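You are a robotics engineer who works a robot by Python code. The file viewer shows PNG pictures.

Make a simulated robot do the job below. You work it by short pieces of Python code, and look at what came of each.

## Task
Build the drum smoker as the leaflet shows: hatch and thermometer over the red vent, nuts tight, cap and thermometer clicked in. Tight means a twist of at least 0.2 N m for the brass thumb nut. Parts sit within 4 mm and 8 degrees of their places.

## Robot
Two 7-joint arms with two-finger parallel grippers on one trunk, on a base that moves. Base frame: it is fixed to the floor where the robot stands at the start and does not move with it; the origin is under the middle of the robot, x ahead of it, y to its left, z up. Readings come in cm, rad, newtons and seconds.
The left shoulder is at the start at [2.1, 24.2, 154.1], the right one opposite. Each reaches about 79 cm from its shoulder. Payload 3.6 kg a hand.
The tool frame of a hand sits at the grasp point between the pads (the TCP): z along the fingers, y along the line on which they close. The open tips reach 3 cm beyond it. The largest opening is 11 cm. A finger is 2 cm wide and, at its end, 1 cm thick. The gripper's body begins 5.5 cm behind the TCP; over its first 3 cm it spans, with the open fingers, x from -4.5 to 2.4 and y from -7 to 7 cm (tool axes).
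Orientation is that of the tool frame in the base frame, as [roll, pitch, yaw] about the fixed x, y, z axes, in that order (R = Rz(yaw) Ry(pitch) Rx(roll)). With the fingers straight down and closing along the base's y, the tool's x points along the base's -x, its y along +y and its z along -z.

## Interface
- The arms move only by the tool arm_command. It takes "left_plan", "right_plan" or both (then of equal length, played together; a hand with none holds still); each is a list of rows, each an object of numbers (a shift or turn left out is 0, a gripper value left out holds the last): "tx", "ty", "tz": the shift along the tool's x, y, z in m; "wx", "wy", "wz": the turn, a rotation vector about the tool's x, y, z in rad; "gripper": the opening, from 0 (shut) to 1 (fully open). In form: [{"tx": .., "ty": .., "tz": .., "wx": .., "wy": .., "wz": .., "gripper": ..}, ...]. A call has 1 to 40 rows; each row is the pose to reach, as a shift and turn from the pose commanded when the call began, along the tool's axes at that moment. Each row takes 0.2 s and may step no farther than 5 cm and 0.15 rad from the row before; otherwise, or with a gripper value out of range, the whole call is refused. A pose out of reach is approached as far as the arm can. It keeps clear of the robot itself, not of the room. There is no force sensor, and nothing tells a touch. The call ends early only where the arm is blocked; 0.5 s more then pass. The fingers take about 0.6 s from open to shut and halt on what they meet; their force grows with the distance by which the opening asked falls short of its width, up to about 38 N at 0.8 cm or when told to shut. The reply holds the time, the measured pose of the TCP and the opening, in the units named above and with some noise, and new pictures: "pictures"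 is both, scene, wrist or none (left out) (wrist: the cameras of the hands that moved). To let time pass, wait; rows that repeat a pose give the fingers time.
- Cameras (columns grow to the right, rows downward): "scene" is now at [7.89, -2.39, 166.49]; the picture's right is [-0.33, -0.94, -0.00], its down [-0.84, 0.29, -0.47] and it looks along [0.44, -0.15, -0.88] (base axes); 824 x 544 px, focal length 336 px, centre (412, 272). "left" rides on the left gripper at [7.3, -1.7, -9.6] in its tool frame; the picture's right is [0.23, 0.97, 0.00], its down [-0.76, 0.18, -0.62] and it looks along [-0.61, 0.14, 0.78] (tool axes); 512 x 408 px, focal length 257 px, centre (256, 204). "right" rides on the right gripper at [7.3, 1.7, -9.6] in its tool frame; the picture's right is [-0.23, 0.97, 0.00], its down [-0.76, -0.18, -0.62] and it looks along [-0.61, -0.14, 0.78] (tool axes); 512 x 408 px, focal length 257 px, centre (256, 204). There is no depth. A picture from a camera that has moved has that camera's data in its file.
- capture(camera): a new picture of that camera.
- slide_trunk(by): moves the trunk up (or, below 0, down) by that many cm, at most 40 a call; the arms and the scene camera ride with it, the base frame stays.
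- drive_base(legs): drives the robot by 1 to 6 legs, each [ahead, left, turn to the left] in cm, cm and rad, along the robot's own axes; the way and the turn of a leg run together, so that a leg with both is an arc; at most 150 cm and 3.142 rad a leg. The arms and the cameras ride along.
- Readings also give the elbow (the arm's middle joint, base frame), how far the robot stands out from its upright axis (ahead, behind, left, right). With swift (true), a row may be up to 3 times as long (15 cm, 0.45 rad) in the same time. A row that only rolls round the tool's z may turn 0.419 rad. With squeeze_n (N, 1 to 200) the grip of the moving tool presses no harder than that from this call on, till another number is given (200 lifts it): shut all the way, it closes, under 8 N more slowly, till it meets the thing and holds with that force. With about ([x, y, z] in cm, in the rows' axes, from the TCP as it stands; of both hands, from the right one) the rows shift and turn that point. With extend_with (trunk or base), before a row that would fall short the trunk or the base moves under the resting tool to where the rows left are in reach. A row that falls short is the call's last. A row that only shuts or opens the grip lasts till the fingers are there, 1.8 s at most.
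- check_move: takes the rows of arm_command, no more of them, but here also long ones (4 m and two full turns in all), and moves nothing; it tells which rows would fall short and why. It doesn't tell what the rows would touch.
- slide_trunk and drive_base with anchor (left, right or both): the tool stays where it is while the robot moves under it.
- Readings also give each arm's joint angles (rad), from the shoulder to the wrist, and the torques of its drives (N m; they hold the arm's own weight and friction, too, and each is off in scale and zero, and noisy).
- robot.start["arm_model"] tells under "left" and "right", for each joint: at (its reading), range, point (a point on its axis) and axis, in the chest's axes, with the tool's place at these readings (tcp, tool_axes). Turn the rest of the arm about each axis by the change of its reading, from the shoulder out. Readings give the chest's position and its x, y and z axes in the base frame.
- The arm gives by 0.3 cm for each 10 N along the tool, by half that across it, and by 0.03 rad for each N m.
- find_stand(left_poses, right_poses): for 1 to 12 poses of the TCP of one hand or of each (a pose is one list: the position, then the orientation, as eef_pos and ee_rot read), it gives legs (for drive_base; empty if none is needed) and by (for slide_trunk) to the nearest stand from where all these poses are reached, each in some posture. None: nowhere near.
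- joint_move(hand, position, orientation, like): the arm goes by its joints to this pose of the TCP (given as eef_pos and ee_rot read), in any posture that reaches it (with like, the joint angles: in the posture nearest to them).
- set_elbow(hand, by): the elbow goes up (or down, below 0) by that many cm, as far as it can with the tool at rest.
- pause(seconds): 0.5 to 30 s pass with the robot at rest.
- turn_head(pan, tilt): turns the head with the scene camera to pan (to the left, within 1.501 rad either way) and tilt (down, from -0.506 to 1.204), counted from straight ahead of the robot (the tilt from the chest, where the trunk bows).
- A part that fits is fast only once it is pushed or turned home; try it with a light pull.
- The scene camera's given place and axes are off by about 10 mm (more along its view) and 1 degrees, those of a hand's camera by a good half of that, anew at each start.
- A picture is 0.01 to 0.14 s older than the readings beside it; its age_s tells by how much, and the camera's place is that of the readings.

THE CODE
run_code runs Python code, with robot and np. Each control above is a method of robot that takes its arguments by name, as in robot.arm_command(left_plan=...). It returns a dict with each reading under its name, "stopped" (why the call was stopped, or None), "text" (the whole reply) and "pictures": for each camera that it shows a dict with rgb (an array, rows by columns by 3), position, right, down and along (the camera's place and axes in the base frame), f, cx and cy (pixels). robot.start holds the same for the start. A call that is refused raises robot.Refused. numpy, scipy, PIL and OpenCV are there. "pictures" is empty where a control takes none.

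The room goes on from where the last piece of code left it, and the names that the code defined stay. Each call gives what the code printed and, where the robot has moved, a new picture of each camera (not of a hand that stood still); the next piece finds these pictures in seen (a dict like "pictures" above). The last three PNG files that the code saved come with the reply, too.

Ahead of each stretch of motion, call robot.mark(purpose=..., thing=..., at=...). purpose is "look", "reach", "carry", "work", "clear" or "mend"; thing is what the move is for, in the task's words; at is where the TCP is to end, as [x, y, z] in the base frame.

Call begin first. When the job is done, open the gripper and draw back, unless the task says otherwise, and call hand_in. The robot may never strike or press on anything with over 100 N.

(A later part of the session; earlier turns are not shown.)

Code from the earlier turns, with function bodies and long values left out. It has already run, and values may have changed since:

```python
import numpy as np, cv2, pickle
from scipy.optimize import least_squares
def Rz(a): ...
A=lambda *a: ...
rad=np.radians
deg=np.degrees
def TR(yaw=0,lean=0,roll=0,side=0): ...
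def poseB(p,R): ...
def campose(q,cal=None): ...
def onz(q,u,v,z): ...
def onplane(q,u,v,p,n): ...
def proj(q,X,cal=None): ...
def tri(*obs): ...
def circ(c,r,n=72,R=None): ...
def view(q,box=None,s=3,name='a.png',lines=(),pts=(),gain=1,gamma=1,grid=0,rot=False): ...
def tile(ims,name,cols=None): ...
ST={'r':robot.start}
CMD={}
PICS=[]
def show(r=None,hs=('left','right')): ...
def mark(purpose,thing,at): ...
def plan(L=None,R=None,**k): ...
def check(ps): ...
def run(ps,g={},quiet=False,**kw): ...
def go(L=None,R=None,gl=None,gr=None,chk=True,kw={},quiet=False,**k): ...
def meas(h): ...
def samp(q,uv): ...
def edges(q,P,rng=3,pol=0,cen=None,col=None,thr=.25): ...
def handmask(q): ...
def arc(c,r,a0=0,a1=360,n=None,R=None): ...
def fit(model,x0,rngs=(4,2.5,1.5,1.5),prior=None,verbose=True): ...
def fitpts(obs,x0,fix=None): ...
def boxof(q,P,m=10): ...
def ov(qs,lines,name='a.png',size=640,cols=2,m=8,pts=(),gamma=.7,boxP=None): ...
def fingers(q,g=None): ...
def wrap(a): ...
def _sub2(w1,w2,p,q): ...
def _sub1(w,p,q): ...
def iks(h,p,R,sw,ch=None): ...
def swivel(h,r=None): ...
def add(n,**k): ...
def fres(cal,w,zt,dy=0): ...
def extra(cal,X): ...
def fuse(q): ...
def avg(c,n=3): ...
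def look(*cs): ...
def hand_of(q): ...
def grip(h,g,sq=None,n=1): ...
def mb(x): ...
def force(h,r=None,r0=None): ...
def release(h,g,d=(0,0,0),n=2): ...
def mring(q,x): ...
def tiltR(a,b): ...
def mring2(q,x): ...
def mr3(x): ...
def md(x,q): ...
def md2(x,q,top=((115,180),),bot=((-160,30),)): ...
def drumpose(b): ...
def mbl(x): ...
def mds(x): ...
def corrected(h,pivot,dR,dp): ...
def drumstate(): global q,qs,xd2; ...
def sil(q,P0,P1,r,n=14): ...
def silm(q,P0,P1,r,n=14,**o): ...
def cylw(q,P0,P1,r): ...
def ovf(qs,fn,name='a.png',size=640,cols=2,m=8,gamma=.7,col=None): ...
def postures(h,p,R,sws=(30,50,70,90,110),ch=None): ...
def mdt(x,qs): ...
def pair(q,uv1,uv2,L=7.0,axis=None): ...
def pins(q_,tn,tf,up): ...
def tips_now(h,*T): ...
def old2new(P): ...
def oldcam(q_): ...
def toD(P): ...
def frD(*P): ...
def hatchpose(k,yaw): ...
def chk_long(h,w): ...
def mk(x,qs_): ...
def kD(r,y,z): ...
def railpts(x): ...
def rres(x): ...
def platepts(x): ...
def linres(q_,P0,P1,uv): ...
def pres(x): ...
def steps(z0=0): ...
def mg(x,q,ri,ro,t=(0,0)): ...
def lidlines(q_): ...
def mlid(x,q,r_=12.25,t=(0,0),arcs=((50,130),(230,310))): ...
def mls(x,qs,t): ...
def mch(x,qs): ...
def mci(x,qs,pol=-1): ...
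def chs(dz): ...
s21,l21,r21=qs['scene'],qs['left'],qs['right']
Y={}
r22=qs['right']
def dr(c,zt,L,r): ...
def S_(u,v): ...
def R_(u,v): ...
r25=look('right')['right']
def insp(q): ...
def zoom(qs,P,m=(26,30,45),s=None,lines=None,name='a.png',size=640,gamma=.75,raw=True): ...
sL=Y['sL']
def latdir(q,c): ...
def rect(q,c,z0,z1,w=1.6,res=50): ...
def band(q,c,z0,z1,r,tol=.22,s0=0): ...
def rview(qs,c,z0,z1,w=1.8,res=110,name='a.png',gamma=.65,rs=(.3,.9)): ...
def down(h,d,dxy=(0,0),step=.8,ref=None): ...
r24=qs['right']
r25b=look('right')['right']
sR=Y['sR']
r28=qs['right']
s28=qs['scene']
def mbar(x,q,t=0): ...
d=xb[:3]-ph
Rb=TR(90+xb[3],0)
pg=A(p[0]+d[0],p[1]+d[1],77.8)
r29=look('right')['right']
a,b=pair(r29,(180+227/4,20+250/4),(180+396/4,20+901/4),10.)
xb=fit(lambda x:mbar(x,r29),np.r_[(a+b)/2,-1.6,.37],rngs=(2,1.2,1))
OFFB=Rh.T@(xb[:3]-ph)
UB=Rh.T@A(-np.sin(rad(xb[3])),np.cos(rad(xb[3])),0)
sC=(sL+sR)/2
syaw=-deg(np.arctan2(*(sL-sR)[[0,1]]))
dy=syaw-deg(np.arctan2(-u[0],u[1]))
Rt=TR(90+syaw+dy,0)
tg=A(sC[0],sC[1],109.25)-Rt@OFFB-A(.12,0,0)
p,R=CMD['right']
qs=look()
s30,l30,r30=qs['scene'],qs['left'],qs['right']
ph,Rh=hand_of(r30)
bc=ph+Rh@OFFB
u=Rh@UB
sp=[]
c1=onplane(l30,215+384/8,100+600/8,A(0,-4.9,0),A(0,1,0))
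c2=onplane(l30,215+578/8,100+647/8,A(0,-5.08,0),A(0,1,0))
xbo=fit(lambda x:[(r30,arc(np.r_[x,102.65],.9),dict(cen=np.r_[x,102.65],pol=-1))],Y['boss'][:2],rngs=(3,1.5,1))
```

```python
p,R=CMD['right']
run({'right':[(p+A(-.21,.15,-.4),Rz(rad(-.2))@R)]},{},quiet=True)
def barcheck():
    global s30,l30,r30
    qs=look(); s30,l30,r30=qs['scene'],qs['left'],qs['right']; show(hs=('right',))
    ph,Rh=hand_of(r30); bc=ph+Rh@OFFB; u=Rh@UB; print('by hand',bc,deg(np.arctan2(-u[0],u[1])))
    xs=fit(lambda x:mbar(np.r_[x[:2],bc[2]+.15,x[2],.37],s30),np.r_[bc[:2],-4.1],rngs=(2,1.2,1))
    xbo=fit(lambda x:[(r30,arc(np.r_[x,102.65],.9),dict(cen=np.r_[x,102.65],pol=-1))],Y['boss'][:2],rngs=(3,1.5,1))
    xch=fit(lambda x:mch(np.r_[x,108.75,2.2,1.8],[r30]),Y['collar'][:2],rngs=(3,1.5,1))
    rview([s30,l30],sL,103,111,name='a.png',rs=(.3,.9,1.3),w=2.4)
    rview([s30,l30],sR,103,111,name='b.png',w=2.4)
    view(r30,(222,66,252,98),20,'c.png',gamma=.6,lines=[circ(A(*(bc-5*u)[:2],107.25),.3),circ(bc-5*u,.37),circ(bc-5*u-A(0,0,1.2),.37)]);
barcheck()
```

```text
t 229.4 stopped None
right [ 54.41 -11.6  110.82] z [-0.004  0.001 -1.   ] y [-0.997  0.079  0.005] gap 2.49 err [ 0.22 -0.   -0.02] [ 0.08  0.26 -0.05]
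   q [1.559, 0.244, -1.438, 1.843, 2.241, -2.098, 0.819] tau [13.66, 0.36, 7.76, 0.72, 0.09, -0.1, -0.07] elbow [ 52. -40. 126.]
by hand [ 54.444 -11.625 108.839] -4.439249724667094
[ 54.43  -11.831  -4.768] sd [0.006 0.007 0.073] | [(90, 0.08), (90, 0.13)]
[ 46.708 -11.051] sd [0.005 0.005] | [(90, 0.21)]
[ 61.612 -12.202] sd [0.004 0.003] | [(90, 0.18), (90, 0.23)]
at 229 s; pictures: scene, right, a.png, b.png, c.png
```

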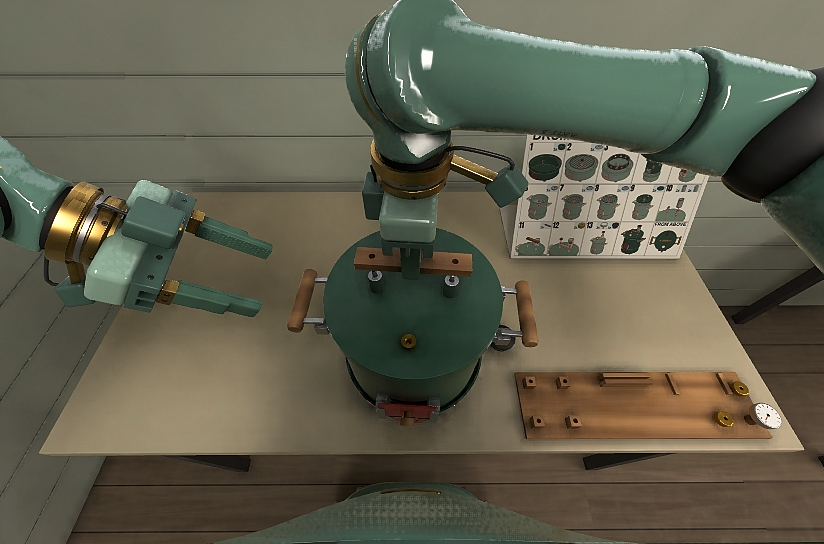

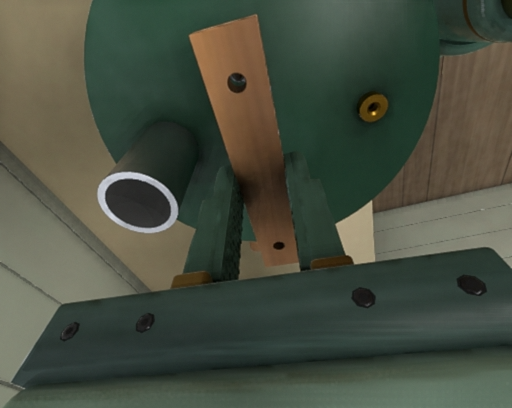

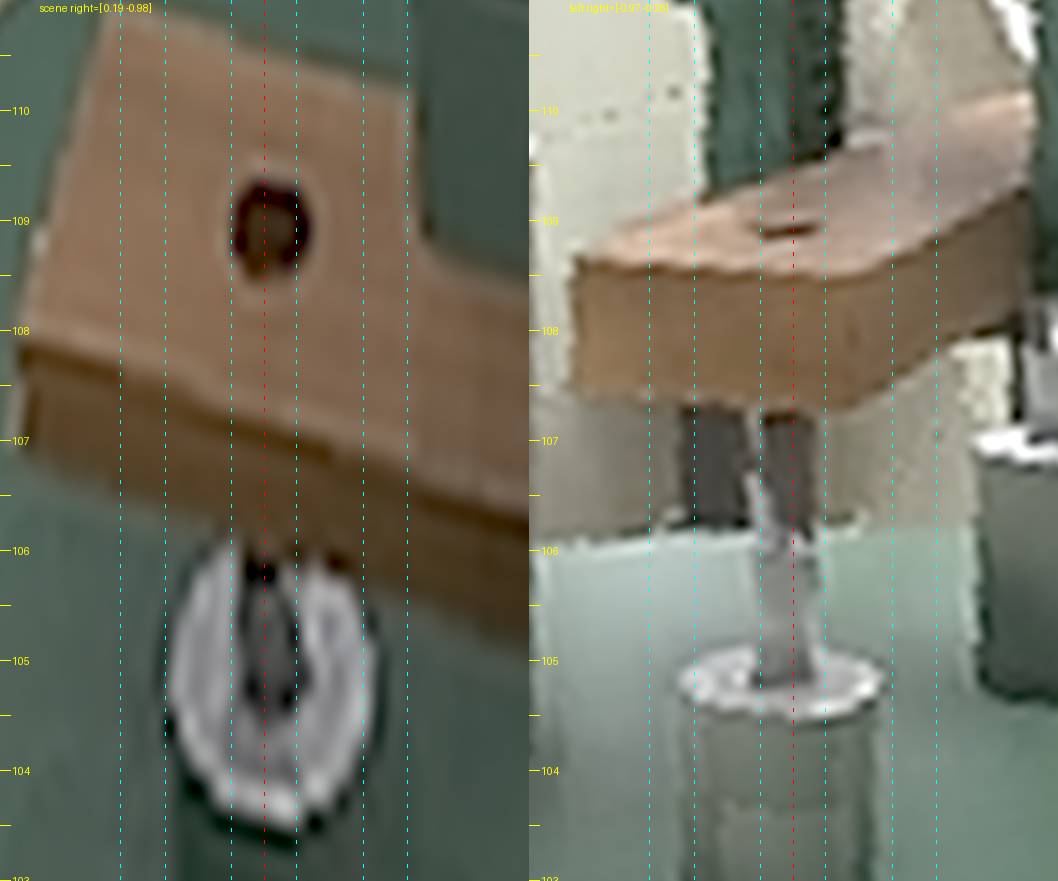

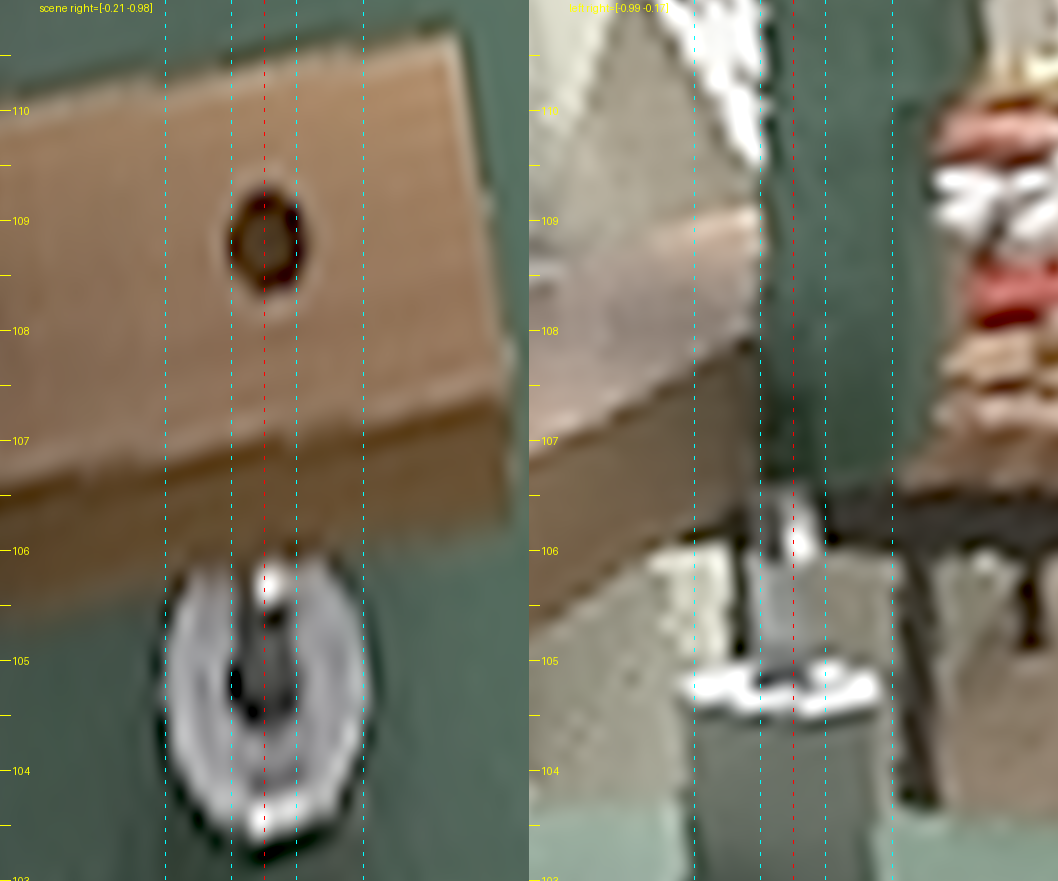

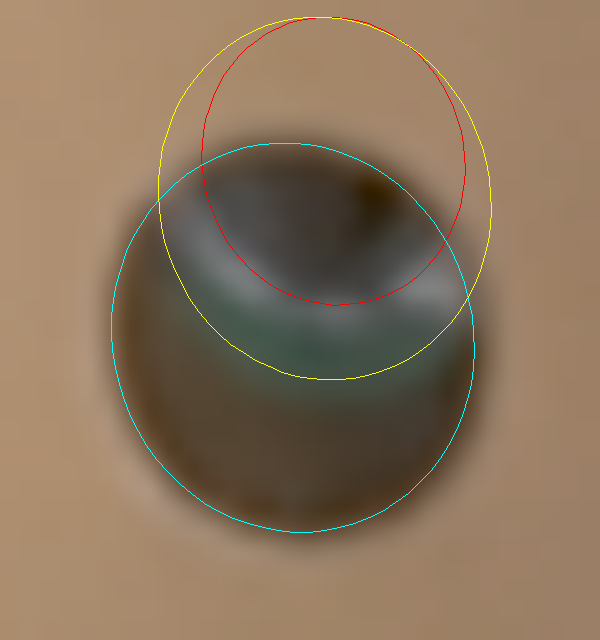

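```python
f,e=down('right',.75,(.0,.015),step=.4)
if f[2]<4 and e[2]<.1:
    f,e=down('right',2.05,step=.7)
l31=look('left')['left']; view(l31,(215,100,315,200),8,'b.png',gamma=.8,grid=10);
```

```text
z 110.09 err [ 0.16 -0.   -0.01] F [ 1.2 -1.9  0.5] M [0.26 0.27 0.07] gap 2.49 None
z 108.04 err [ 0.37 -0.16 -0.06] F [-0.3 -1.1 -0.3] M [ 0.45 -0.16 -0.02] gap 2.49 None
at 231 s; pictures: scene, right, b.png
```

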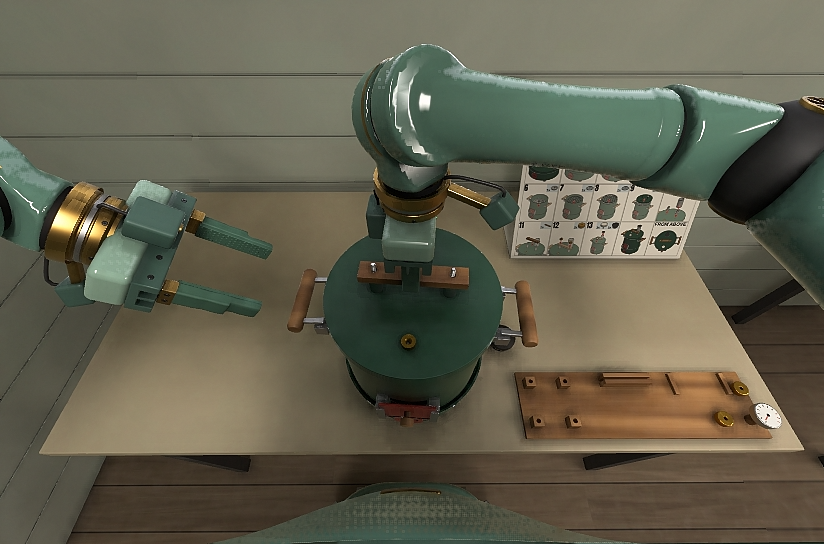

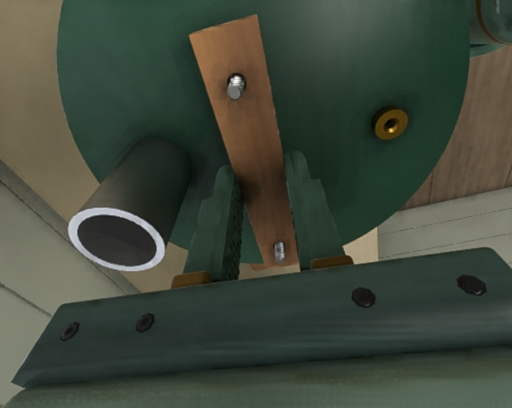

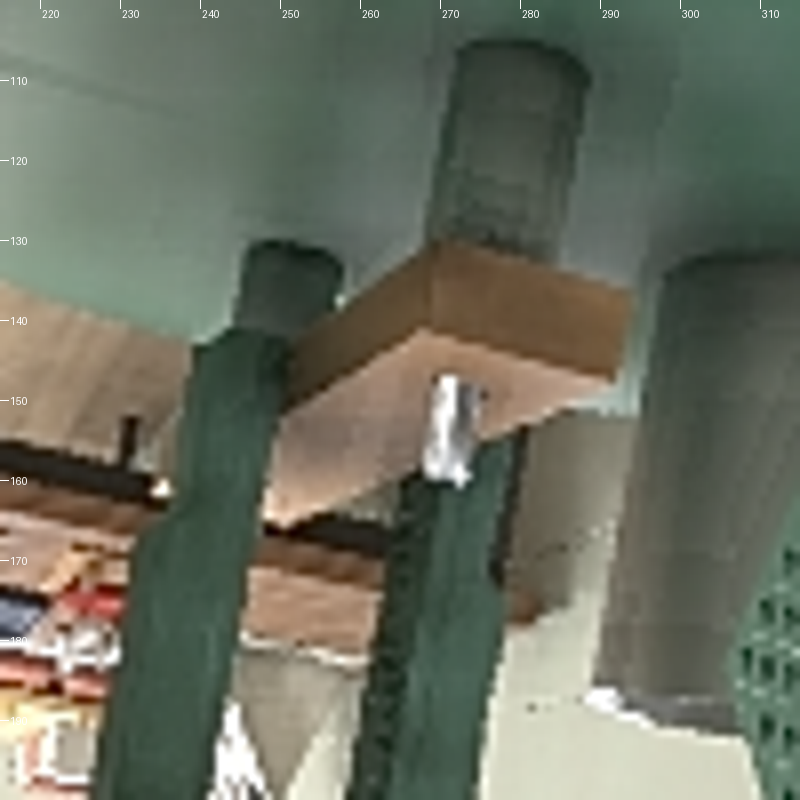

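```python
f,e=down('right',.3)
ims=[]
for q in (r22,r24,r25b,r25,s21):
    for P in (A(43.25,-67.98,75.8),A(48.55,-73.83,75.8)):
        u,v=proj(q,P).ravel(); m=45 if q['cam']!='scene' else 16
        if 0<u<q['rgb'].shape[1] and 0<v<q['rgb'].shape[0]:
            ims.append(view(q,(int(u)-m,int(v)-m,int(u)+m,int(v)+m),400/(2*m),None,gamma=.7,grid=10))
tile(ims,'a.png',4)
```

```text
z 107.74 err [0.21 0.01 0.13] F [-1.1  2.4  7.4] M [-0.79  0.04 -0.07] gap 2.49 None
at 232 s; pictures: scene, a.png
```

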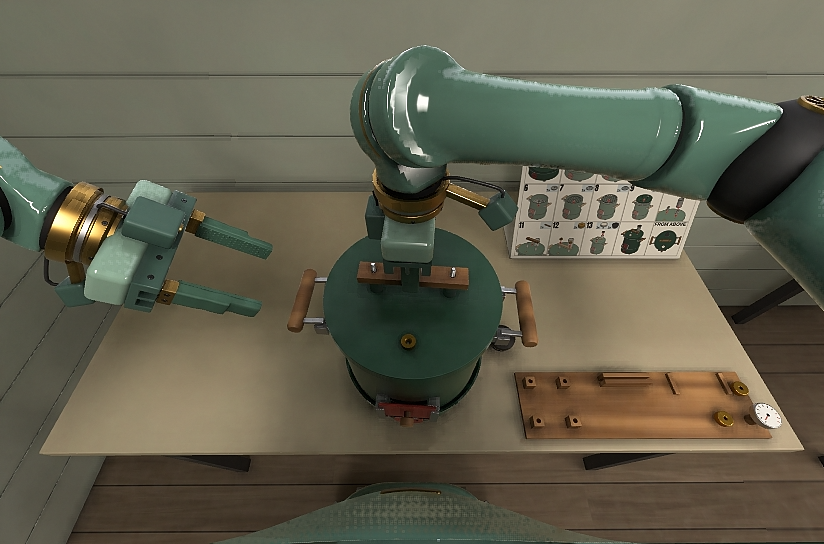

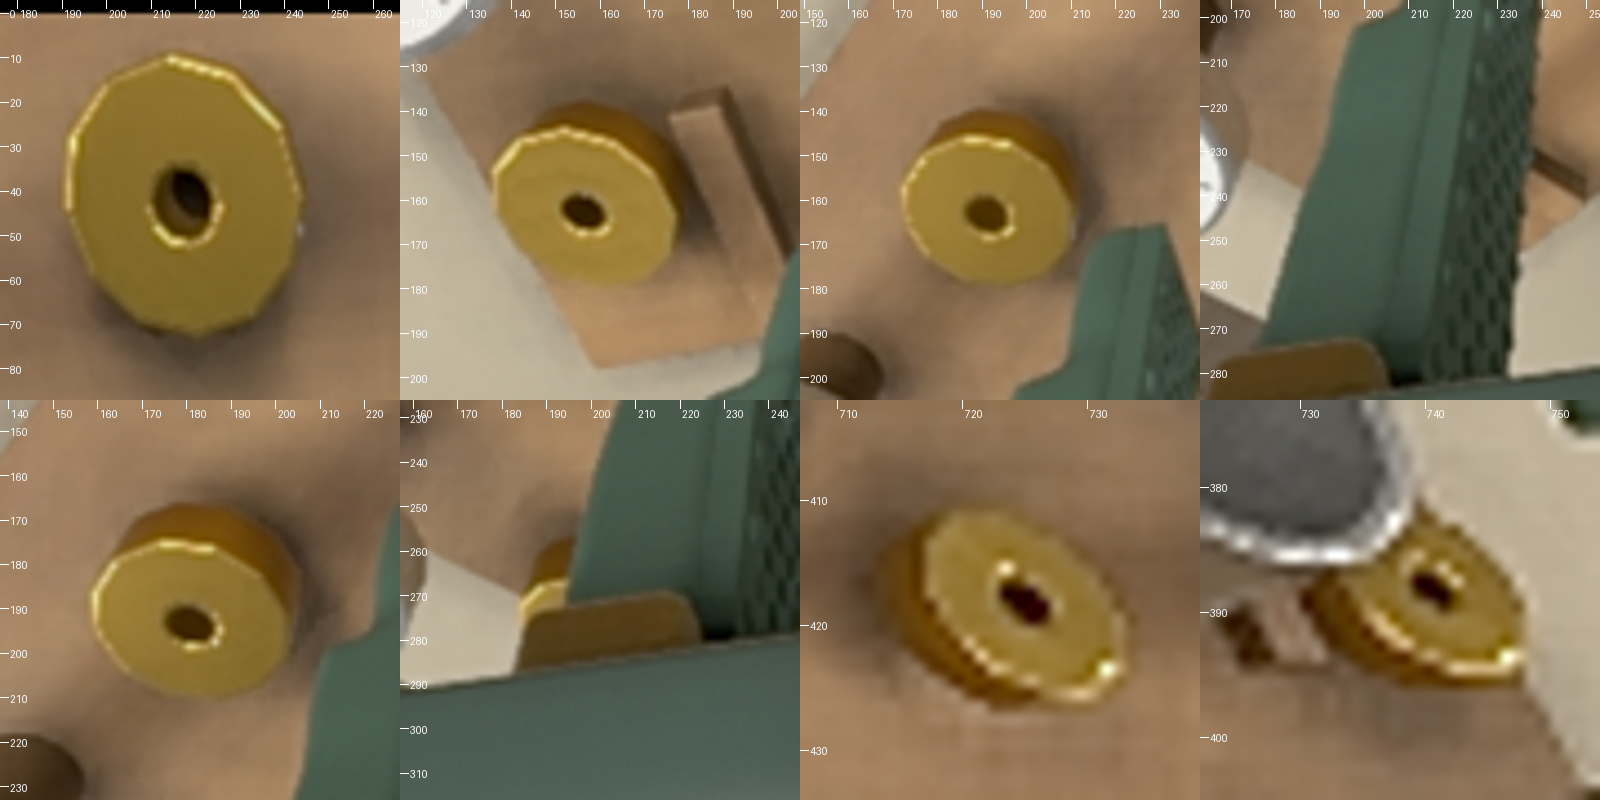

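```python
def poly12(c,r,ph,n=12,m=6):
    a=rad(ph)+np.arange(n+1)*2*np.pi/n; V=np.stack([r*np.cos(a),r*np.sin(a),0*a],1)+c
    return np.concatenate([V[i]+(V[i+1]-V[i])*np.linspace(0,1,m,endpoint=False)[:,None] for i in range(n)]+[V[:1]])
def px(q,P,m,i,j,x,y):
    u,v=proj(q,P).ravel(); s=400/(2*m); return (q,int(u)-m+(x-400*i)/s,int(v)-m+(y-400*j)/s)
PA=A(43.25,-67.98,75.8); PB=A(48.55,-73.83,75.8)
print('A',tri(px(r22,PA,45,0,0,185,205),px(r24,PA,45,2,0,988,218),px(r25b,PA,45,0,1,191,625),px(s21,PA,16,2,1,1026,605)))
print('B',tri(px(r22,PB,45,1,0,585,213),px(s21,PB,16,3,1,1433,588),(r21,175.3,132.2)))
# corners of nut A in r22
for q,P,i,j,pts in ((r22,PA,0,0,[(168,52),(233,70),(283,124),(305,195),(293,265),(255,316),(195,338),(130,318),(66,208),(68,135),(106,78)]),(r22,PB,1,0,[(565,127),(520,140),(493,171),(496,212),(612,138),(660,172),(679,215),(674,252)])):
    c=onz(*px(q,P,45,i,j,*((185,205) if i==0 else (585,213))),76.1)
    V=np.array([onz(*px(q,P,45,i,j,*p),76.05) for p in pts]); 
    s=least_squares(lambda x:np.linalg.norm(V[:,:2]-x[:2],axis=1)-x[2],np.r_[c[:2],1.3]).x
    an=deg(np.arctan2(V[:,1]-s[1],V[:,0]-s[0])); print(c,s,(an%30).round(0), deg(np.angle(np.exp(1j*rad(an)*12).mean()))/12)
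```

```text
A (array([ 43.231, -68.13 ,  76.124]), [array([-0. ,  0.6]), array([ 1. , -0.1]), array([-0.3, -0.4]), array([0.5, 0.3])])
B (array([ 48.631, -74.078,  75.953]), [array([0.3, 0.2]), array([0. , 0.3]), array([-0.1,  0.5])])
[ 43.209 -68.125  76.1  ] [ 43.203 -68.138   1.311] [19. 19. 20. 20. 20. 20. 17. 14. 18. 19. 19.] -11.287161162931035
[ 48.544 -74.009  76.1  ] [ 48.555 -73.998   1.319] [16. 17. 18. 17. 19. 15. 15. 16.] -13.496094709296719
at 232 s; pictures: none, as the robot has not moved
```

```python
print(len(PICS))
cands=[]
for q in PICS:
    try:
        o,Rr=campose(q)
    except Exception as e: continue
    if q['cam']!='scene':
        P=A(54.5,-11.8,75); uv=proj(q,P).ravel(); d=P-o
        el=deg(np.arctan2(-d[2],np.linalg.norm(d[:2])))
        if 0<uv[0]<512 and 0<uv[1]<260 and el<45: cands.append((round(el),q['id'],q['cam'],q['rd']['time'],uv.round(0)))
print(sorted(cands,key=lambda x:x[0])[:25])
```

```text
155
[(27, 4, 'left', 8.7, array([411., 211.])), (27, 7, 'left', 8.7, array([411., 211.])), (37, 42, 'left', 62.5, array([134., 243.])), (39, 80, 'right', 117.9, array([275., 163.])), (40, 11, 'left', 14.6, array([326., 168.])), (43, 1, 'right', 0.0, array([465., 159.]))]
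at 232 s; pictures: none, as the robot has not moved
```

```python
ims=[]
for i in (7,42,80,11):
    q=PICS[i]; u,v=proj(q,A(54.5,-11.8,76)).ravel(); m=100
    ims.append(view(q,(int(u)-m,int(v)-m,int(u)+m,int(v)+m),3.5,None,gamma=.6,lines=[circ(A(54.5,-11.8,73.8),9)],grid=20))
tile(ims,'a.png',2)
```

```text
at 232 s; pictures: a.png
```

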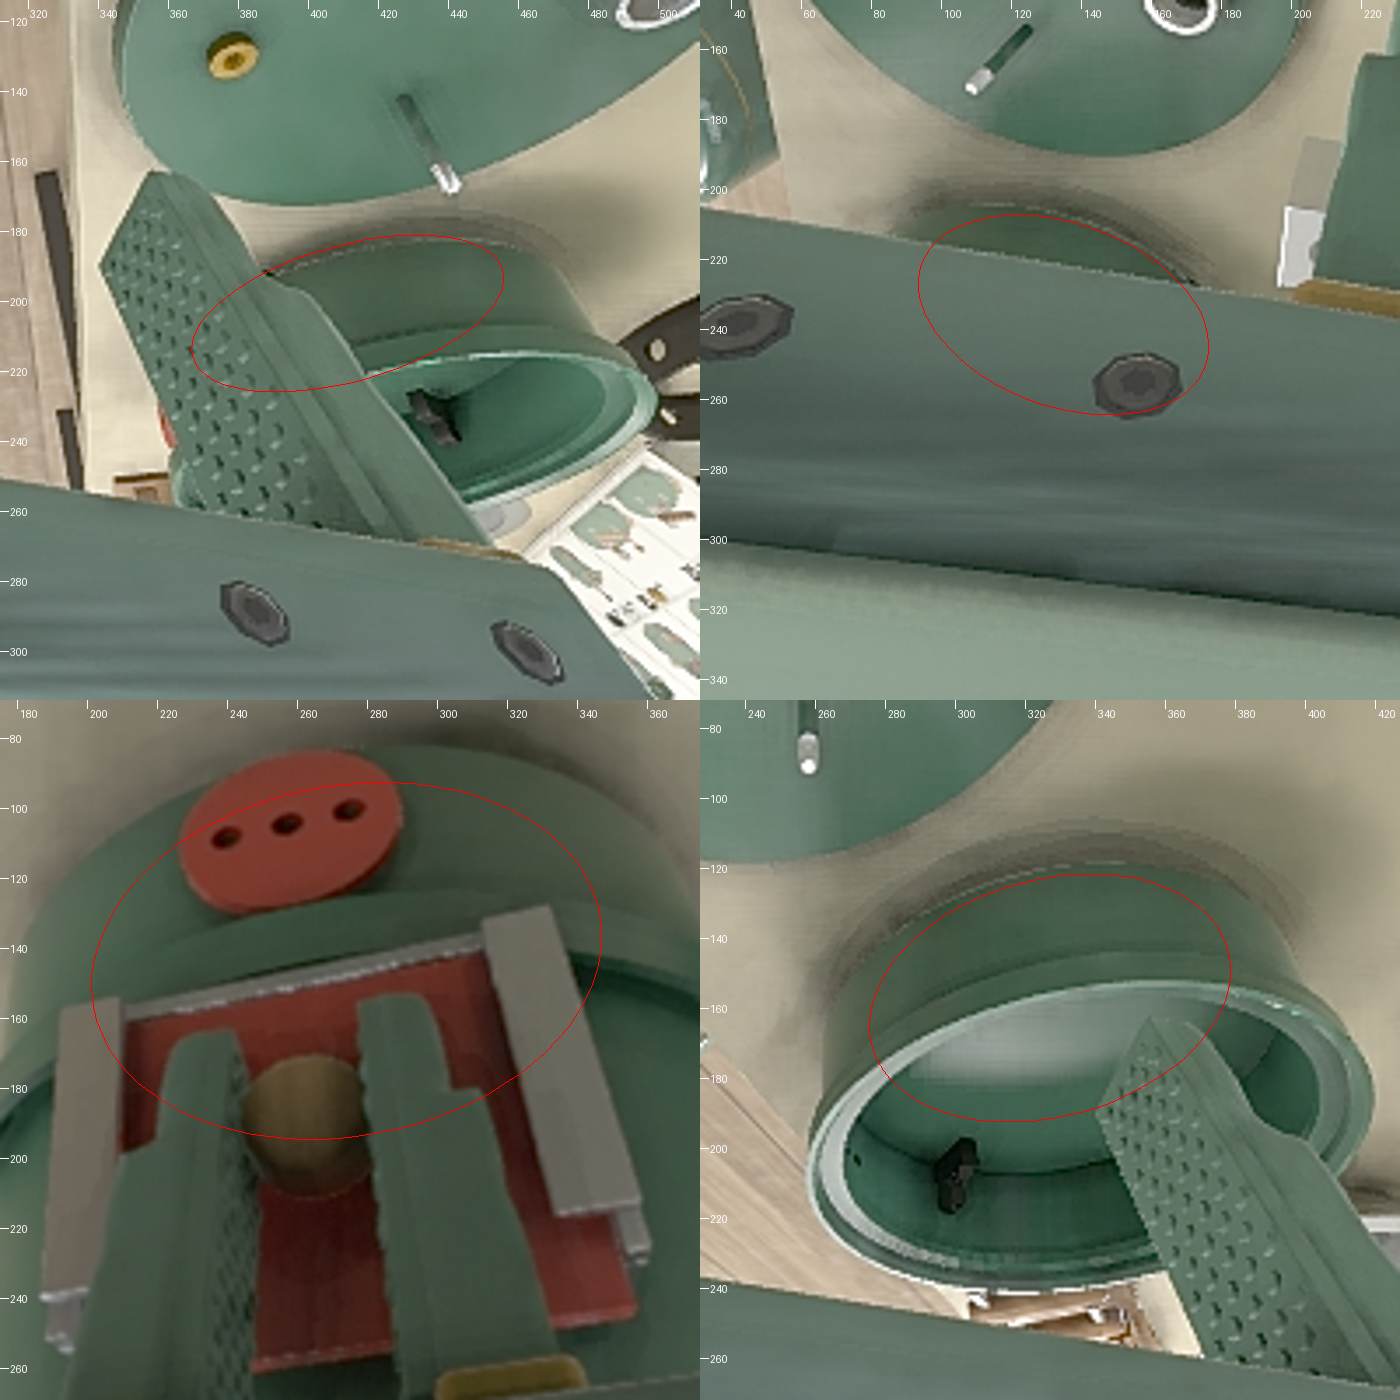

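```python
NA=A(43.22,-68.13,76.05); NB=A(48.58,-74.03,76.05)
p,R=CMD['right']
mark('clear','handle bar',p+A(0,0,7))
release('right',3.6/11,(.05,0,.2),n=1)
p,R=CMD['right']
mark('reach','brass thumb nut',NA+A(0,0,2.1))
Rn=TR(124,0)
w=[(p+A(0,0,7),R),(A(53,-27,114.5),TR(92,0)),(A(46,-58,102),TR(112,0)),(NA+A(0,0,11),Rn),(NA+A(0,0,4.3),Rn)]
go(R=w,rc=3,gr=3.5/11)
qs=look('right','scene'); r32=qs['right']; s32=qs['scene']
view(r32,(100,20,420,240),4,'a.png',gamma=.8,grid=20,lines=[poly12(NA,1.31,19),poly12(NB,1.31,16.5)]);
```

```text
t 237.0 stopped None
right [ 43.34 -68.23  80.33] z [-0.003  0.004 -1.   ] y [-0.829 -0.559  0.   ] gap 3.49 err [ 0.12 -0.1  -0.02] [ 0.22  0.18 -0.04]
   q [0.635, 1.408, -1.473, 1.429, 1.737, -0.771, -1.934] tau [5.15, 12.81, 4.53, 0.33, -0.02, 0.0, 0.05] elbow [ 26. -66. 122.]
at 237 s; pictures: scene, right, a.png
```

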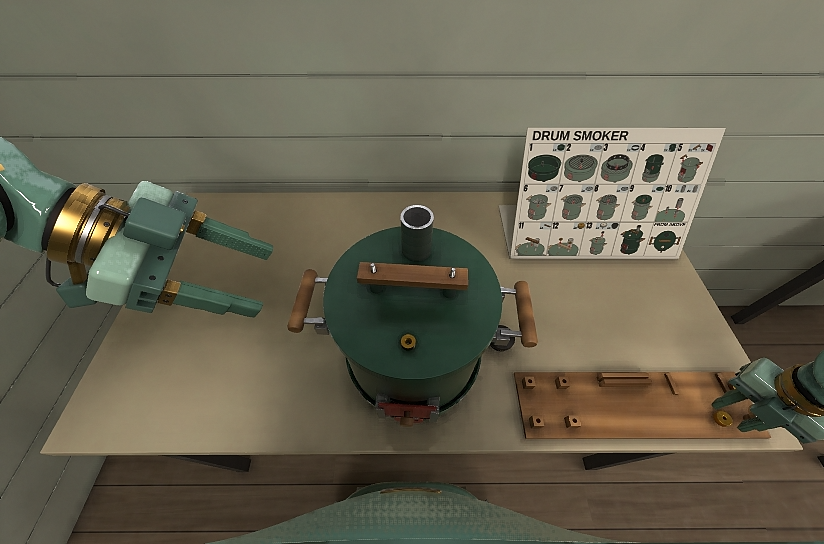

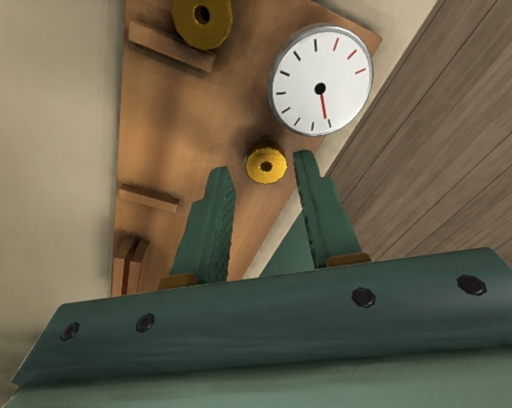

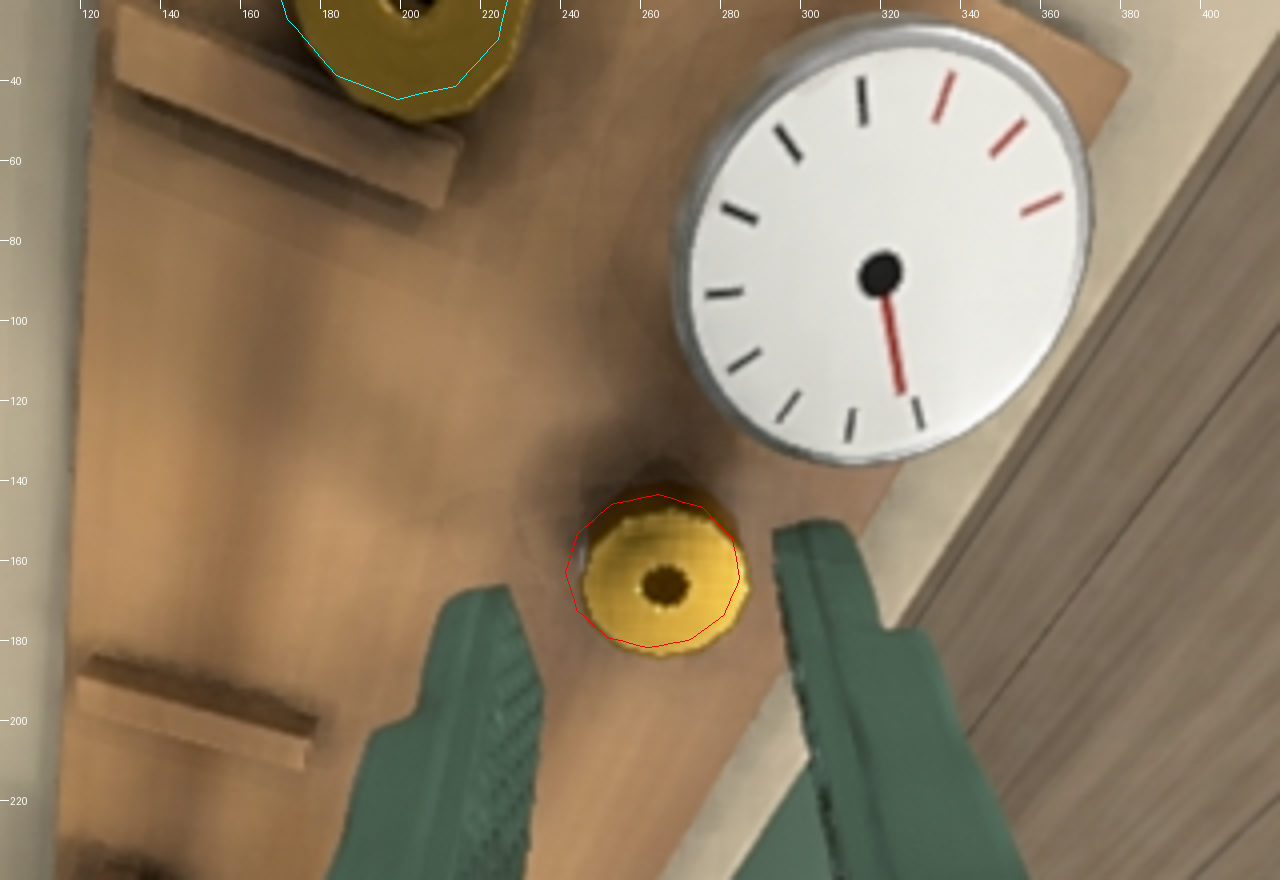

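```python
ph,Rh=hand_of(r32); c=onz(r32,100+665/4,20+585/4,76.05); print(c,ph,c-ph)
print('tri',tri((r32,100+665/4,20+585/4),px(r22,PA,45,0,0,185,205),px(r25b,PA,45,0,1,191,625)))
print('strip corners',tri((r32,100+463/4,20+146/4),px(r22,PB,45,1,0,670,113)),tri((r32,100+443/4,20+208/4),px(r22,PB,45,1,0,720,104)))
print('nutB',tri((r32,202,14),px(r22,PB,45,1,0,585,213)))
print('dial',tri((r32,100+881/4,20+274/4),(r22,20+235/3.4,286/3.4),(r24,139,232.5)))
p,R=CMD['right']; d=c-ph
pg=A(p[0]+d[0],p[1]+d[1],78.15)
run({'right':[(A(pg[0],pg[1],79.4),R),(pg,R)]},{},quiet=True)
grip('right',0,sq=25)
r33=look('right')['right']; view(r33,(210,130,320,230),9,'a.png',gamma=.8,grid=10);
```

```text
[ 42.987 -68.043  76.05 ] [ 43.343 -68.257  80.316] [-0.357  0.214 -4.266]
tri (array([ 43.157, -68.106,  76.234]), [array([-2.1, -0.2]), array([-0.3, -1. ]), array([-1.6, -0.2])])
strip corners (array([ 47.512, -72.449,  75.544]), [array([-2. ,  0.2]), array([-1.1, -1.2])]) (array([ 47.555, -71.708,  75.542]), [array([-1.7,  0.2]), array([-1. , -1.1])])
nutB (array([ 48.381, -73.912,  76.313]), [array([-1.7,  0.2]), array([-0.8, -0.8])])
dial (array([ 43.079, -73.537,  78.739]), [array([-1.3, -0.6]), array([-0.2, -2.2]), array([-0.1,  0.9])])
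right gap 2.37 t 238.8 err [0.06 0.   0.03]
at 239 s; pictures: scene, right, a.png
```

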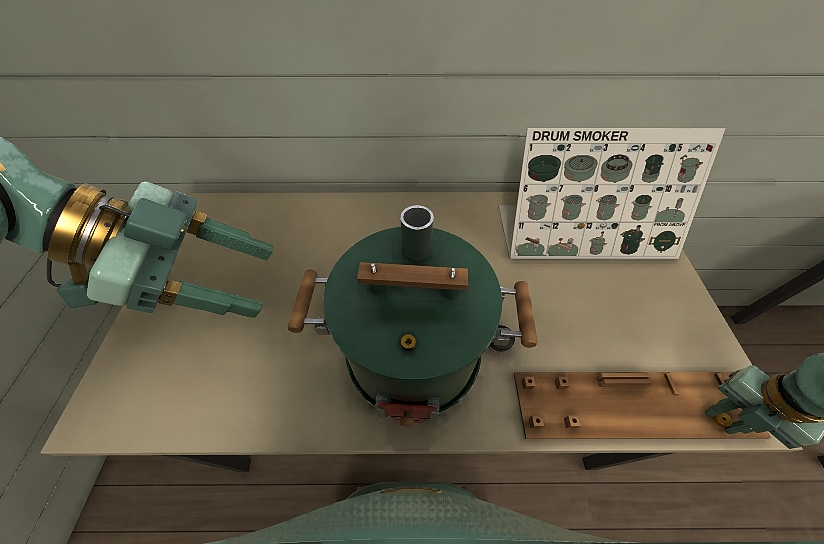

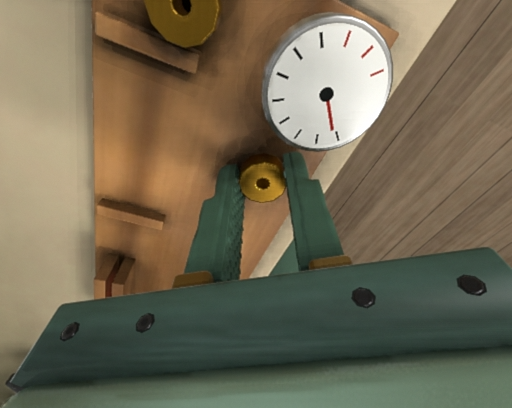

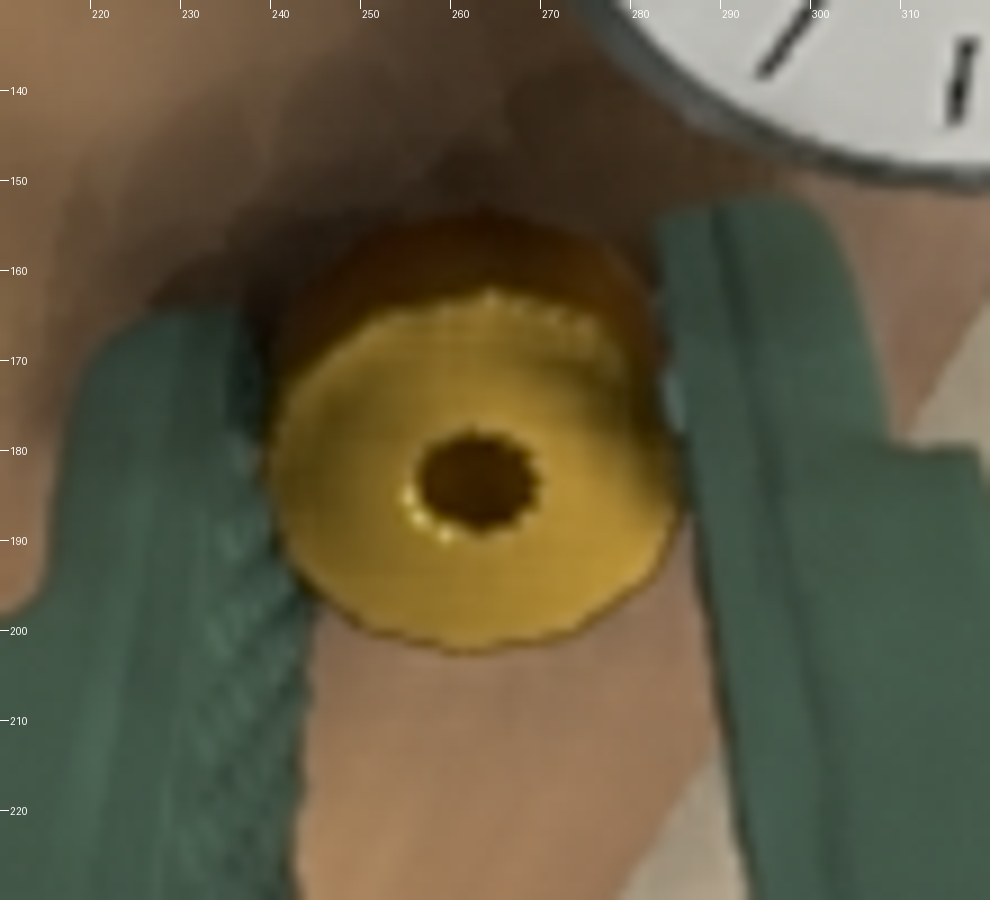

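```python
ph,Rh=hand_of(r33); c=onz(r33,210+478/9,130+482/9,76.1); OFFN=Rh.T@(c-ph); print(OFFN)
sL=A(54.93,-6.82,107.3); sR=A(54.17,-16.79,107.28)
YW=285
Rt=TR(YW,0); tg=A(sL[0]-.15,sL[1],111.55)-Rt@A(OFFN[0],OFFN[1],0)
mark('carry','brass thumb nut',tg-A(0,0,.8))
p,R=CMD['right']
w=[(p+A(0,0,8),TR(124,0)),(A(47,-56,102),TR(175,0)),(A(52,-32,115),TR(235,0)),(tg+A(0,0,3.5),Rt),(tg,Rt)]
ps=plan(R=w,rc=4,w=.14); print(len(ps['right']),check(ps))
go(R=w,rc=4,w=.14)
qs=look(); s34,l34,r34=qs['scene'],qs['left'],qs['right']
rview([s34,l34,r34],sL,104.5,111.5,rs=(.3,1.28))
```

```text
[-0.075 -0.     2.062]
25 every row is in reach
t 244.4 stopped None
right [ 54.9   -6.72 111.57] z [-0.003 -0.002 -1.   ] y [ 0.967  0.256 -0.004] gap 2.39 err [0.14 0.03 0.02] [-0.11  0.18 -0.15]
   q [1.389, 0.04, -1.244, 1.677, 2.288, -2.452, -2.466] tau [13.38, -1.14, 7.19, 2.13, 0.07, -0.05, -0.02] elbow [ 52. -34. 122.]
at 244 s; pictures: scene, right, a.png
```

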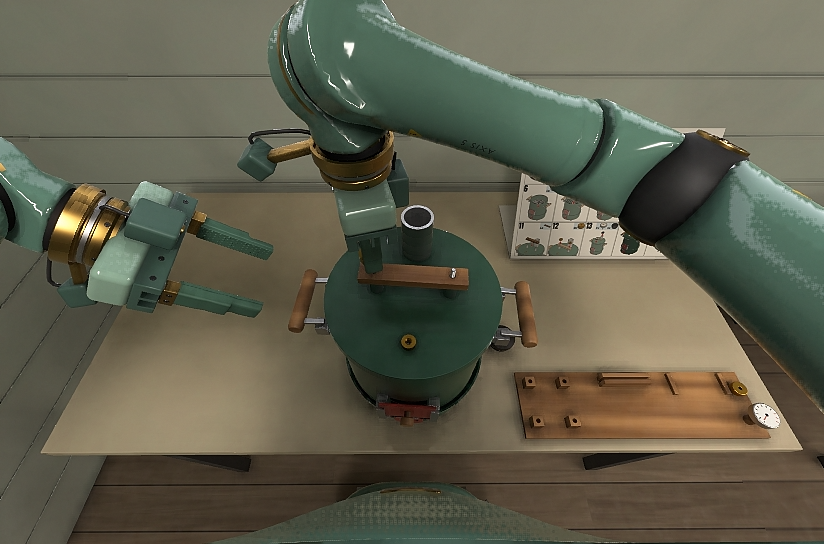

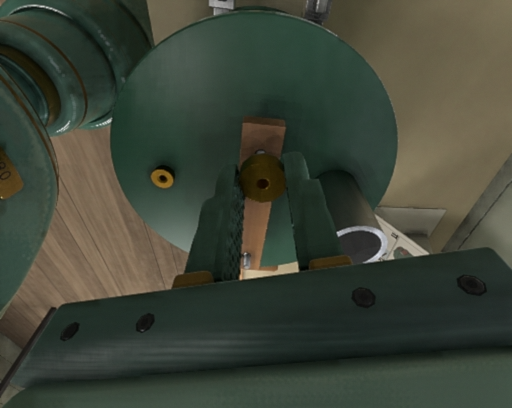

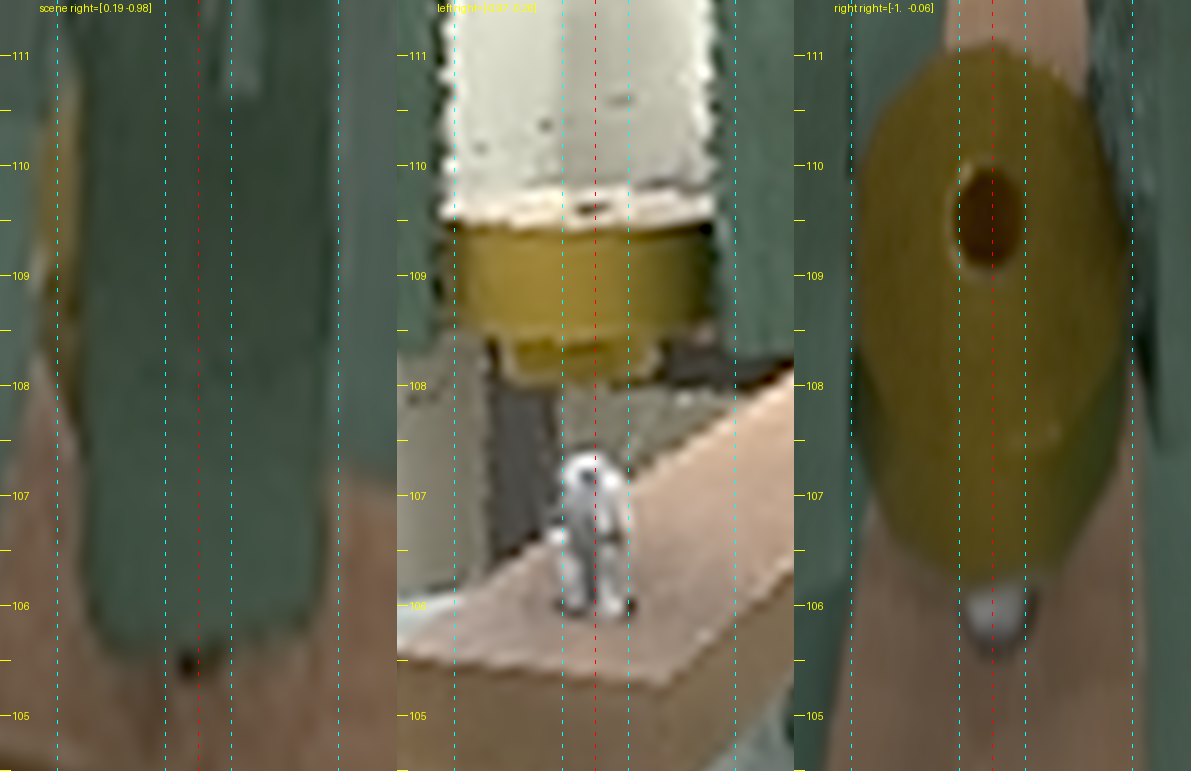

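```python
def nutcheck(q,znut=None):
    ph,Rh=hand_of(q); c=ph+Rh@OFFN
    xbo=fit(lambda x:[(q,arc(np.r_[x,102.65],.9),dict(cen=np.r_[x,102.65],pol=-1))],Y['boss'][:2],rngs=(4,2,1.2),verbose=False)
    print('nut',c.round(2),'boss',xbo.round(2),'nut-boss',(c[:2]-xbo).round(2),'wanted L',(sL-Y['boss'])[:2].round(2),'R',(sR-Y['boss'])[:2].round(2))
nutcheck(r34)
view(r34,(230,105,300,285),6,'a.png',gamma=.7,grid=10,lines=[circ(sR,.3),circ(A(sR[0],sR[1],106),.37),circ(A(sL[0],sL[1],106),.37)]);
for uv in ((243,123.5),(285,124)): print(onz(r34,*uv,106.0))
```

```text
nut [ 54.99  -6.81 109.5 ] boss [ 46.81 -11.3 ] nut-boss [8.18 4.49] wanted L [8.16 4.4 ] R [ 7.4  -5.57]
[ 53.76   -4.953 106.   ]
[ 56.246  -4.896 106.   ]
at 244 s; pictures: a.png
```

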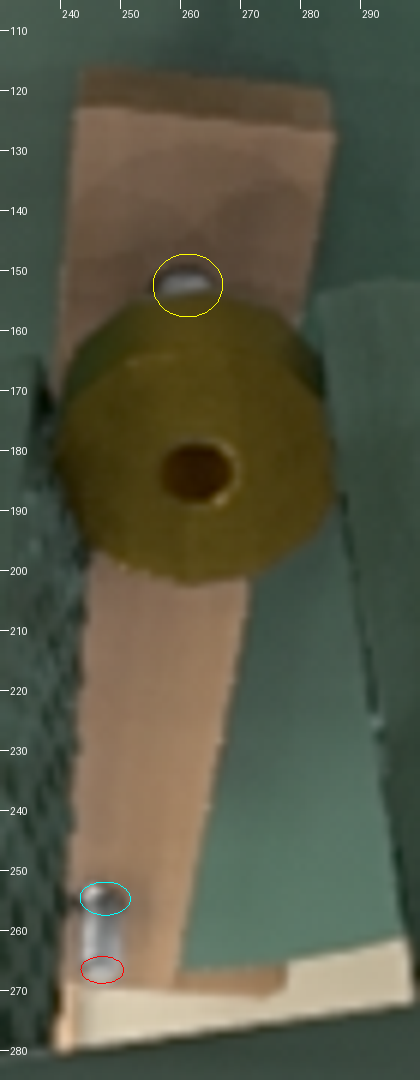

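```python
p,R=CMD['right']
run({'right':[(p+A(-.06,-.14,-.5),R)]},{},quiet=True)
qs=look(); s34,l34,r34=qs['scene'],qs['left'],qs['right']; show(hs=('right',)); nutcheck(r34)
rview([s34,l34,r34],sL,104.5,111.5,rs=(.3,1.28))
```

```text
t 245.0 stopped None
right [ 54.93  -6.85 110.96] z [-0.005 -0.002 -1.   ] y [ 0.967  0.256 -0.006] gap 2.39 err [ 0.23  0.03 -0.09] [-0.14  0.29 -0.15]
   q [1.374, 0.044, -1.244, 1.681, 2.274, -2.45, -2.47] tau [13.71, -1.05, 7.34, 1.84, 0.0, -0.12, -0.04] elbow [ 52. -34. 122.]
nut [ 54.99  -6.9  108.87] boss [ 46.87 -11.2 ] nut-boss [8.11 4.29] wanted L [8.16 4.4 ] R [ 7.4  -5.57]
at 245 s; pictures: scene, right, a.png
```

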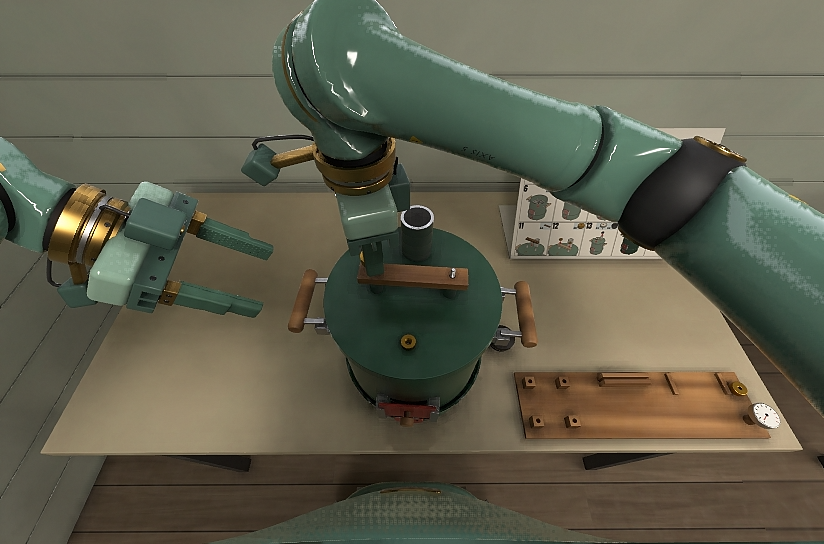

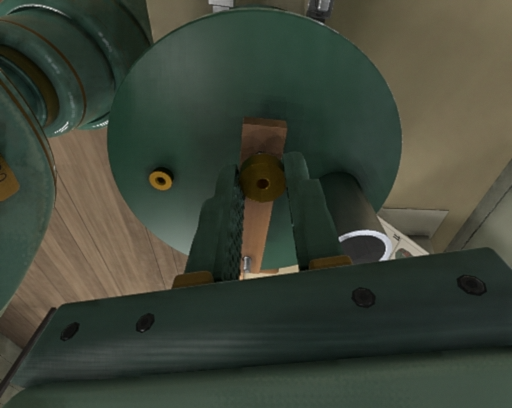

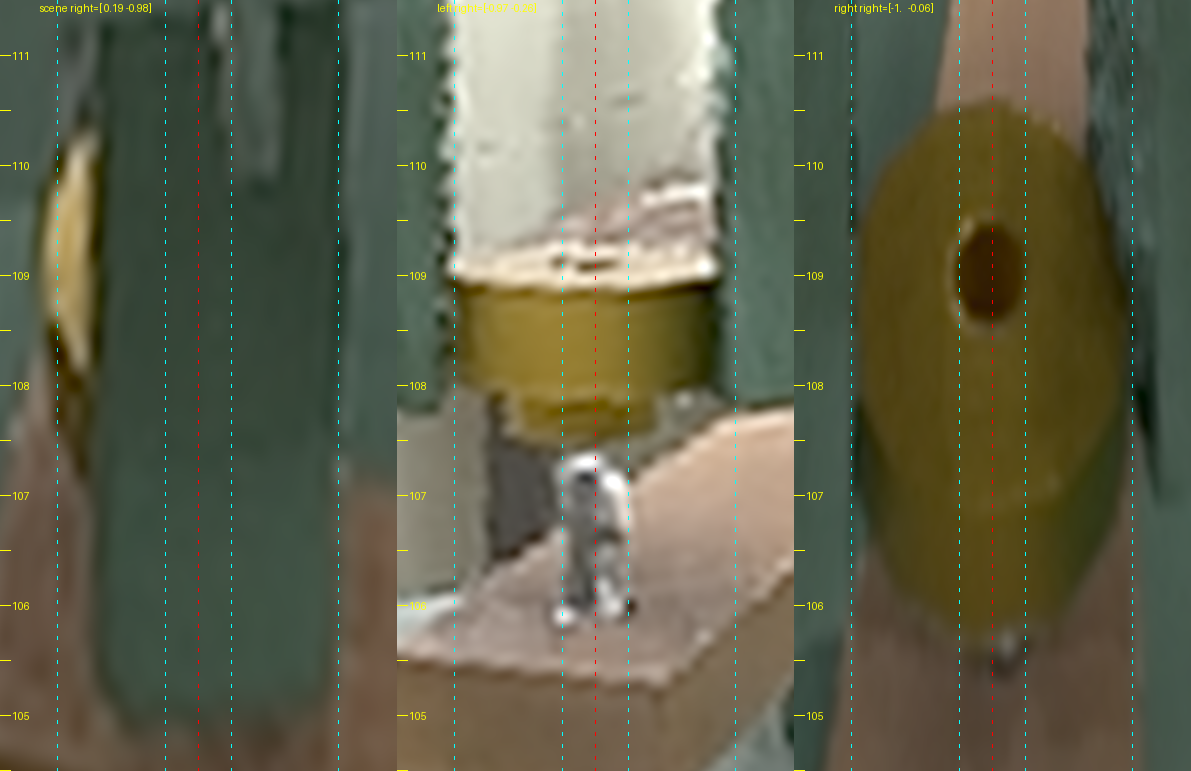

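```python
r0_=ST['r']
f,e=down('right',.5,(-.05,0),step=.25,ref=r0_)
k=0
while f[2]<3.5 and k<3:
    f,e=down('right',.3,ref=r0_); k+=1
qs=look('left','right'); l35,r35=qs['left'],qs['right']; nutcheck(r35)
rview([l35,r35],sL,104.5,111.5,rs=(.3,1.28))
```

```text
z 110.55 err [0.2  0.02 0.01] F [-0.7 -2.4  0.3] M [ 0.28 -0.07  0.01] gap 2.39 None
z 110.25 err [ 0.33 -0.04 -0.04] F [ 0.9 -2.2 -0.7] M [ 0.46  0.11 -0.03] gap 2.39 None
z 109.95 err [ 0.14  0.   -0.04] F [ 0.4 -2.2  0.5] M [ 0.21  0.29 -0.02] gap 2.32 None
z 109.65 err [0.3  0.11 0.04] F [ 0.3 -3.6  4. ] M [ 0.55 -0.01 -0.01] gap 2.33 None
nut [ 54.98  -6.91 107.67] boss [ 46.91 -11.15] nut-boss [8.07 4.24] wanted L [8.16 4.4 ] R [ 7.4  -5.57]
at 248 s; pictures: scene, right, a.png
```

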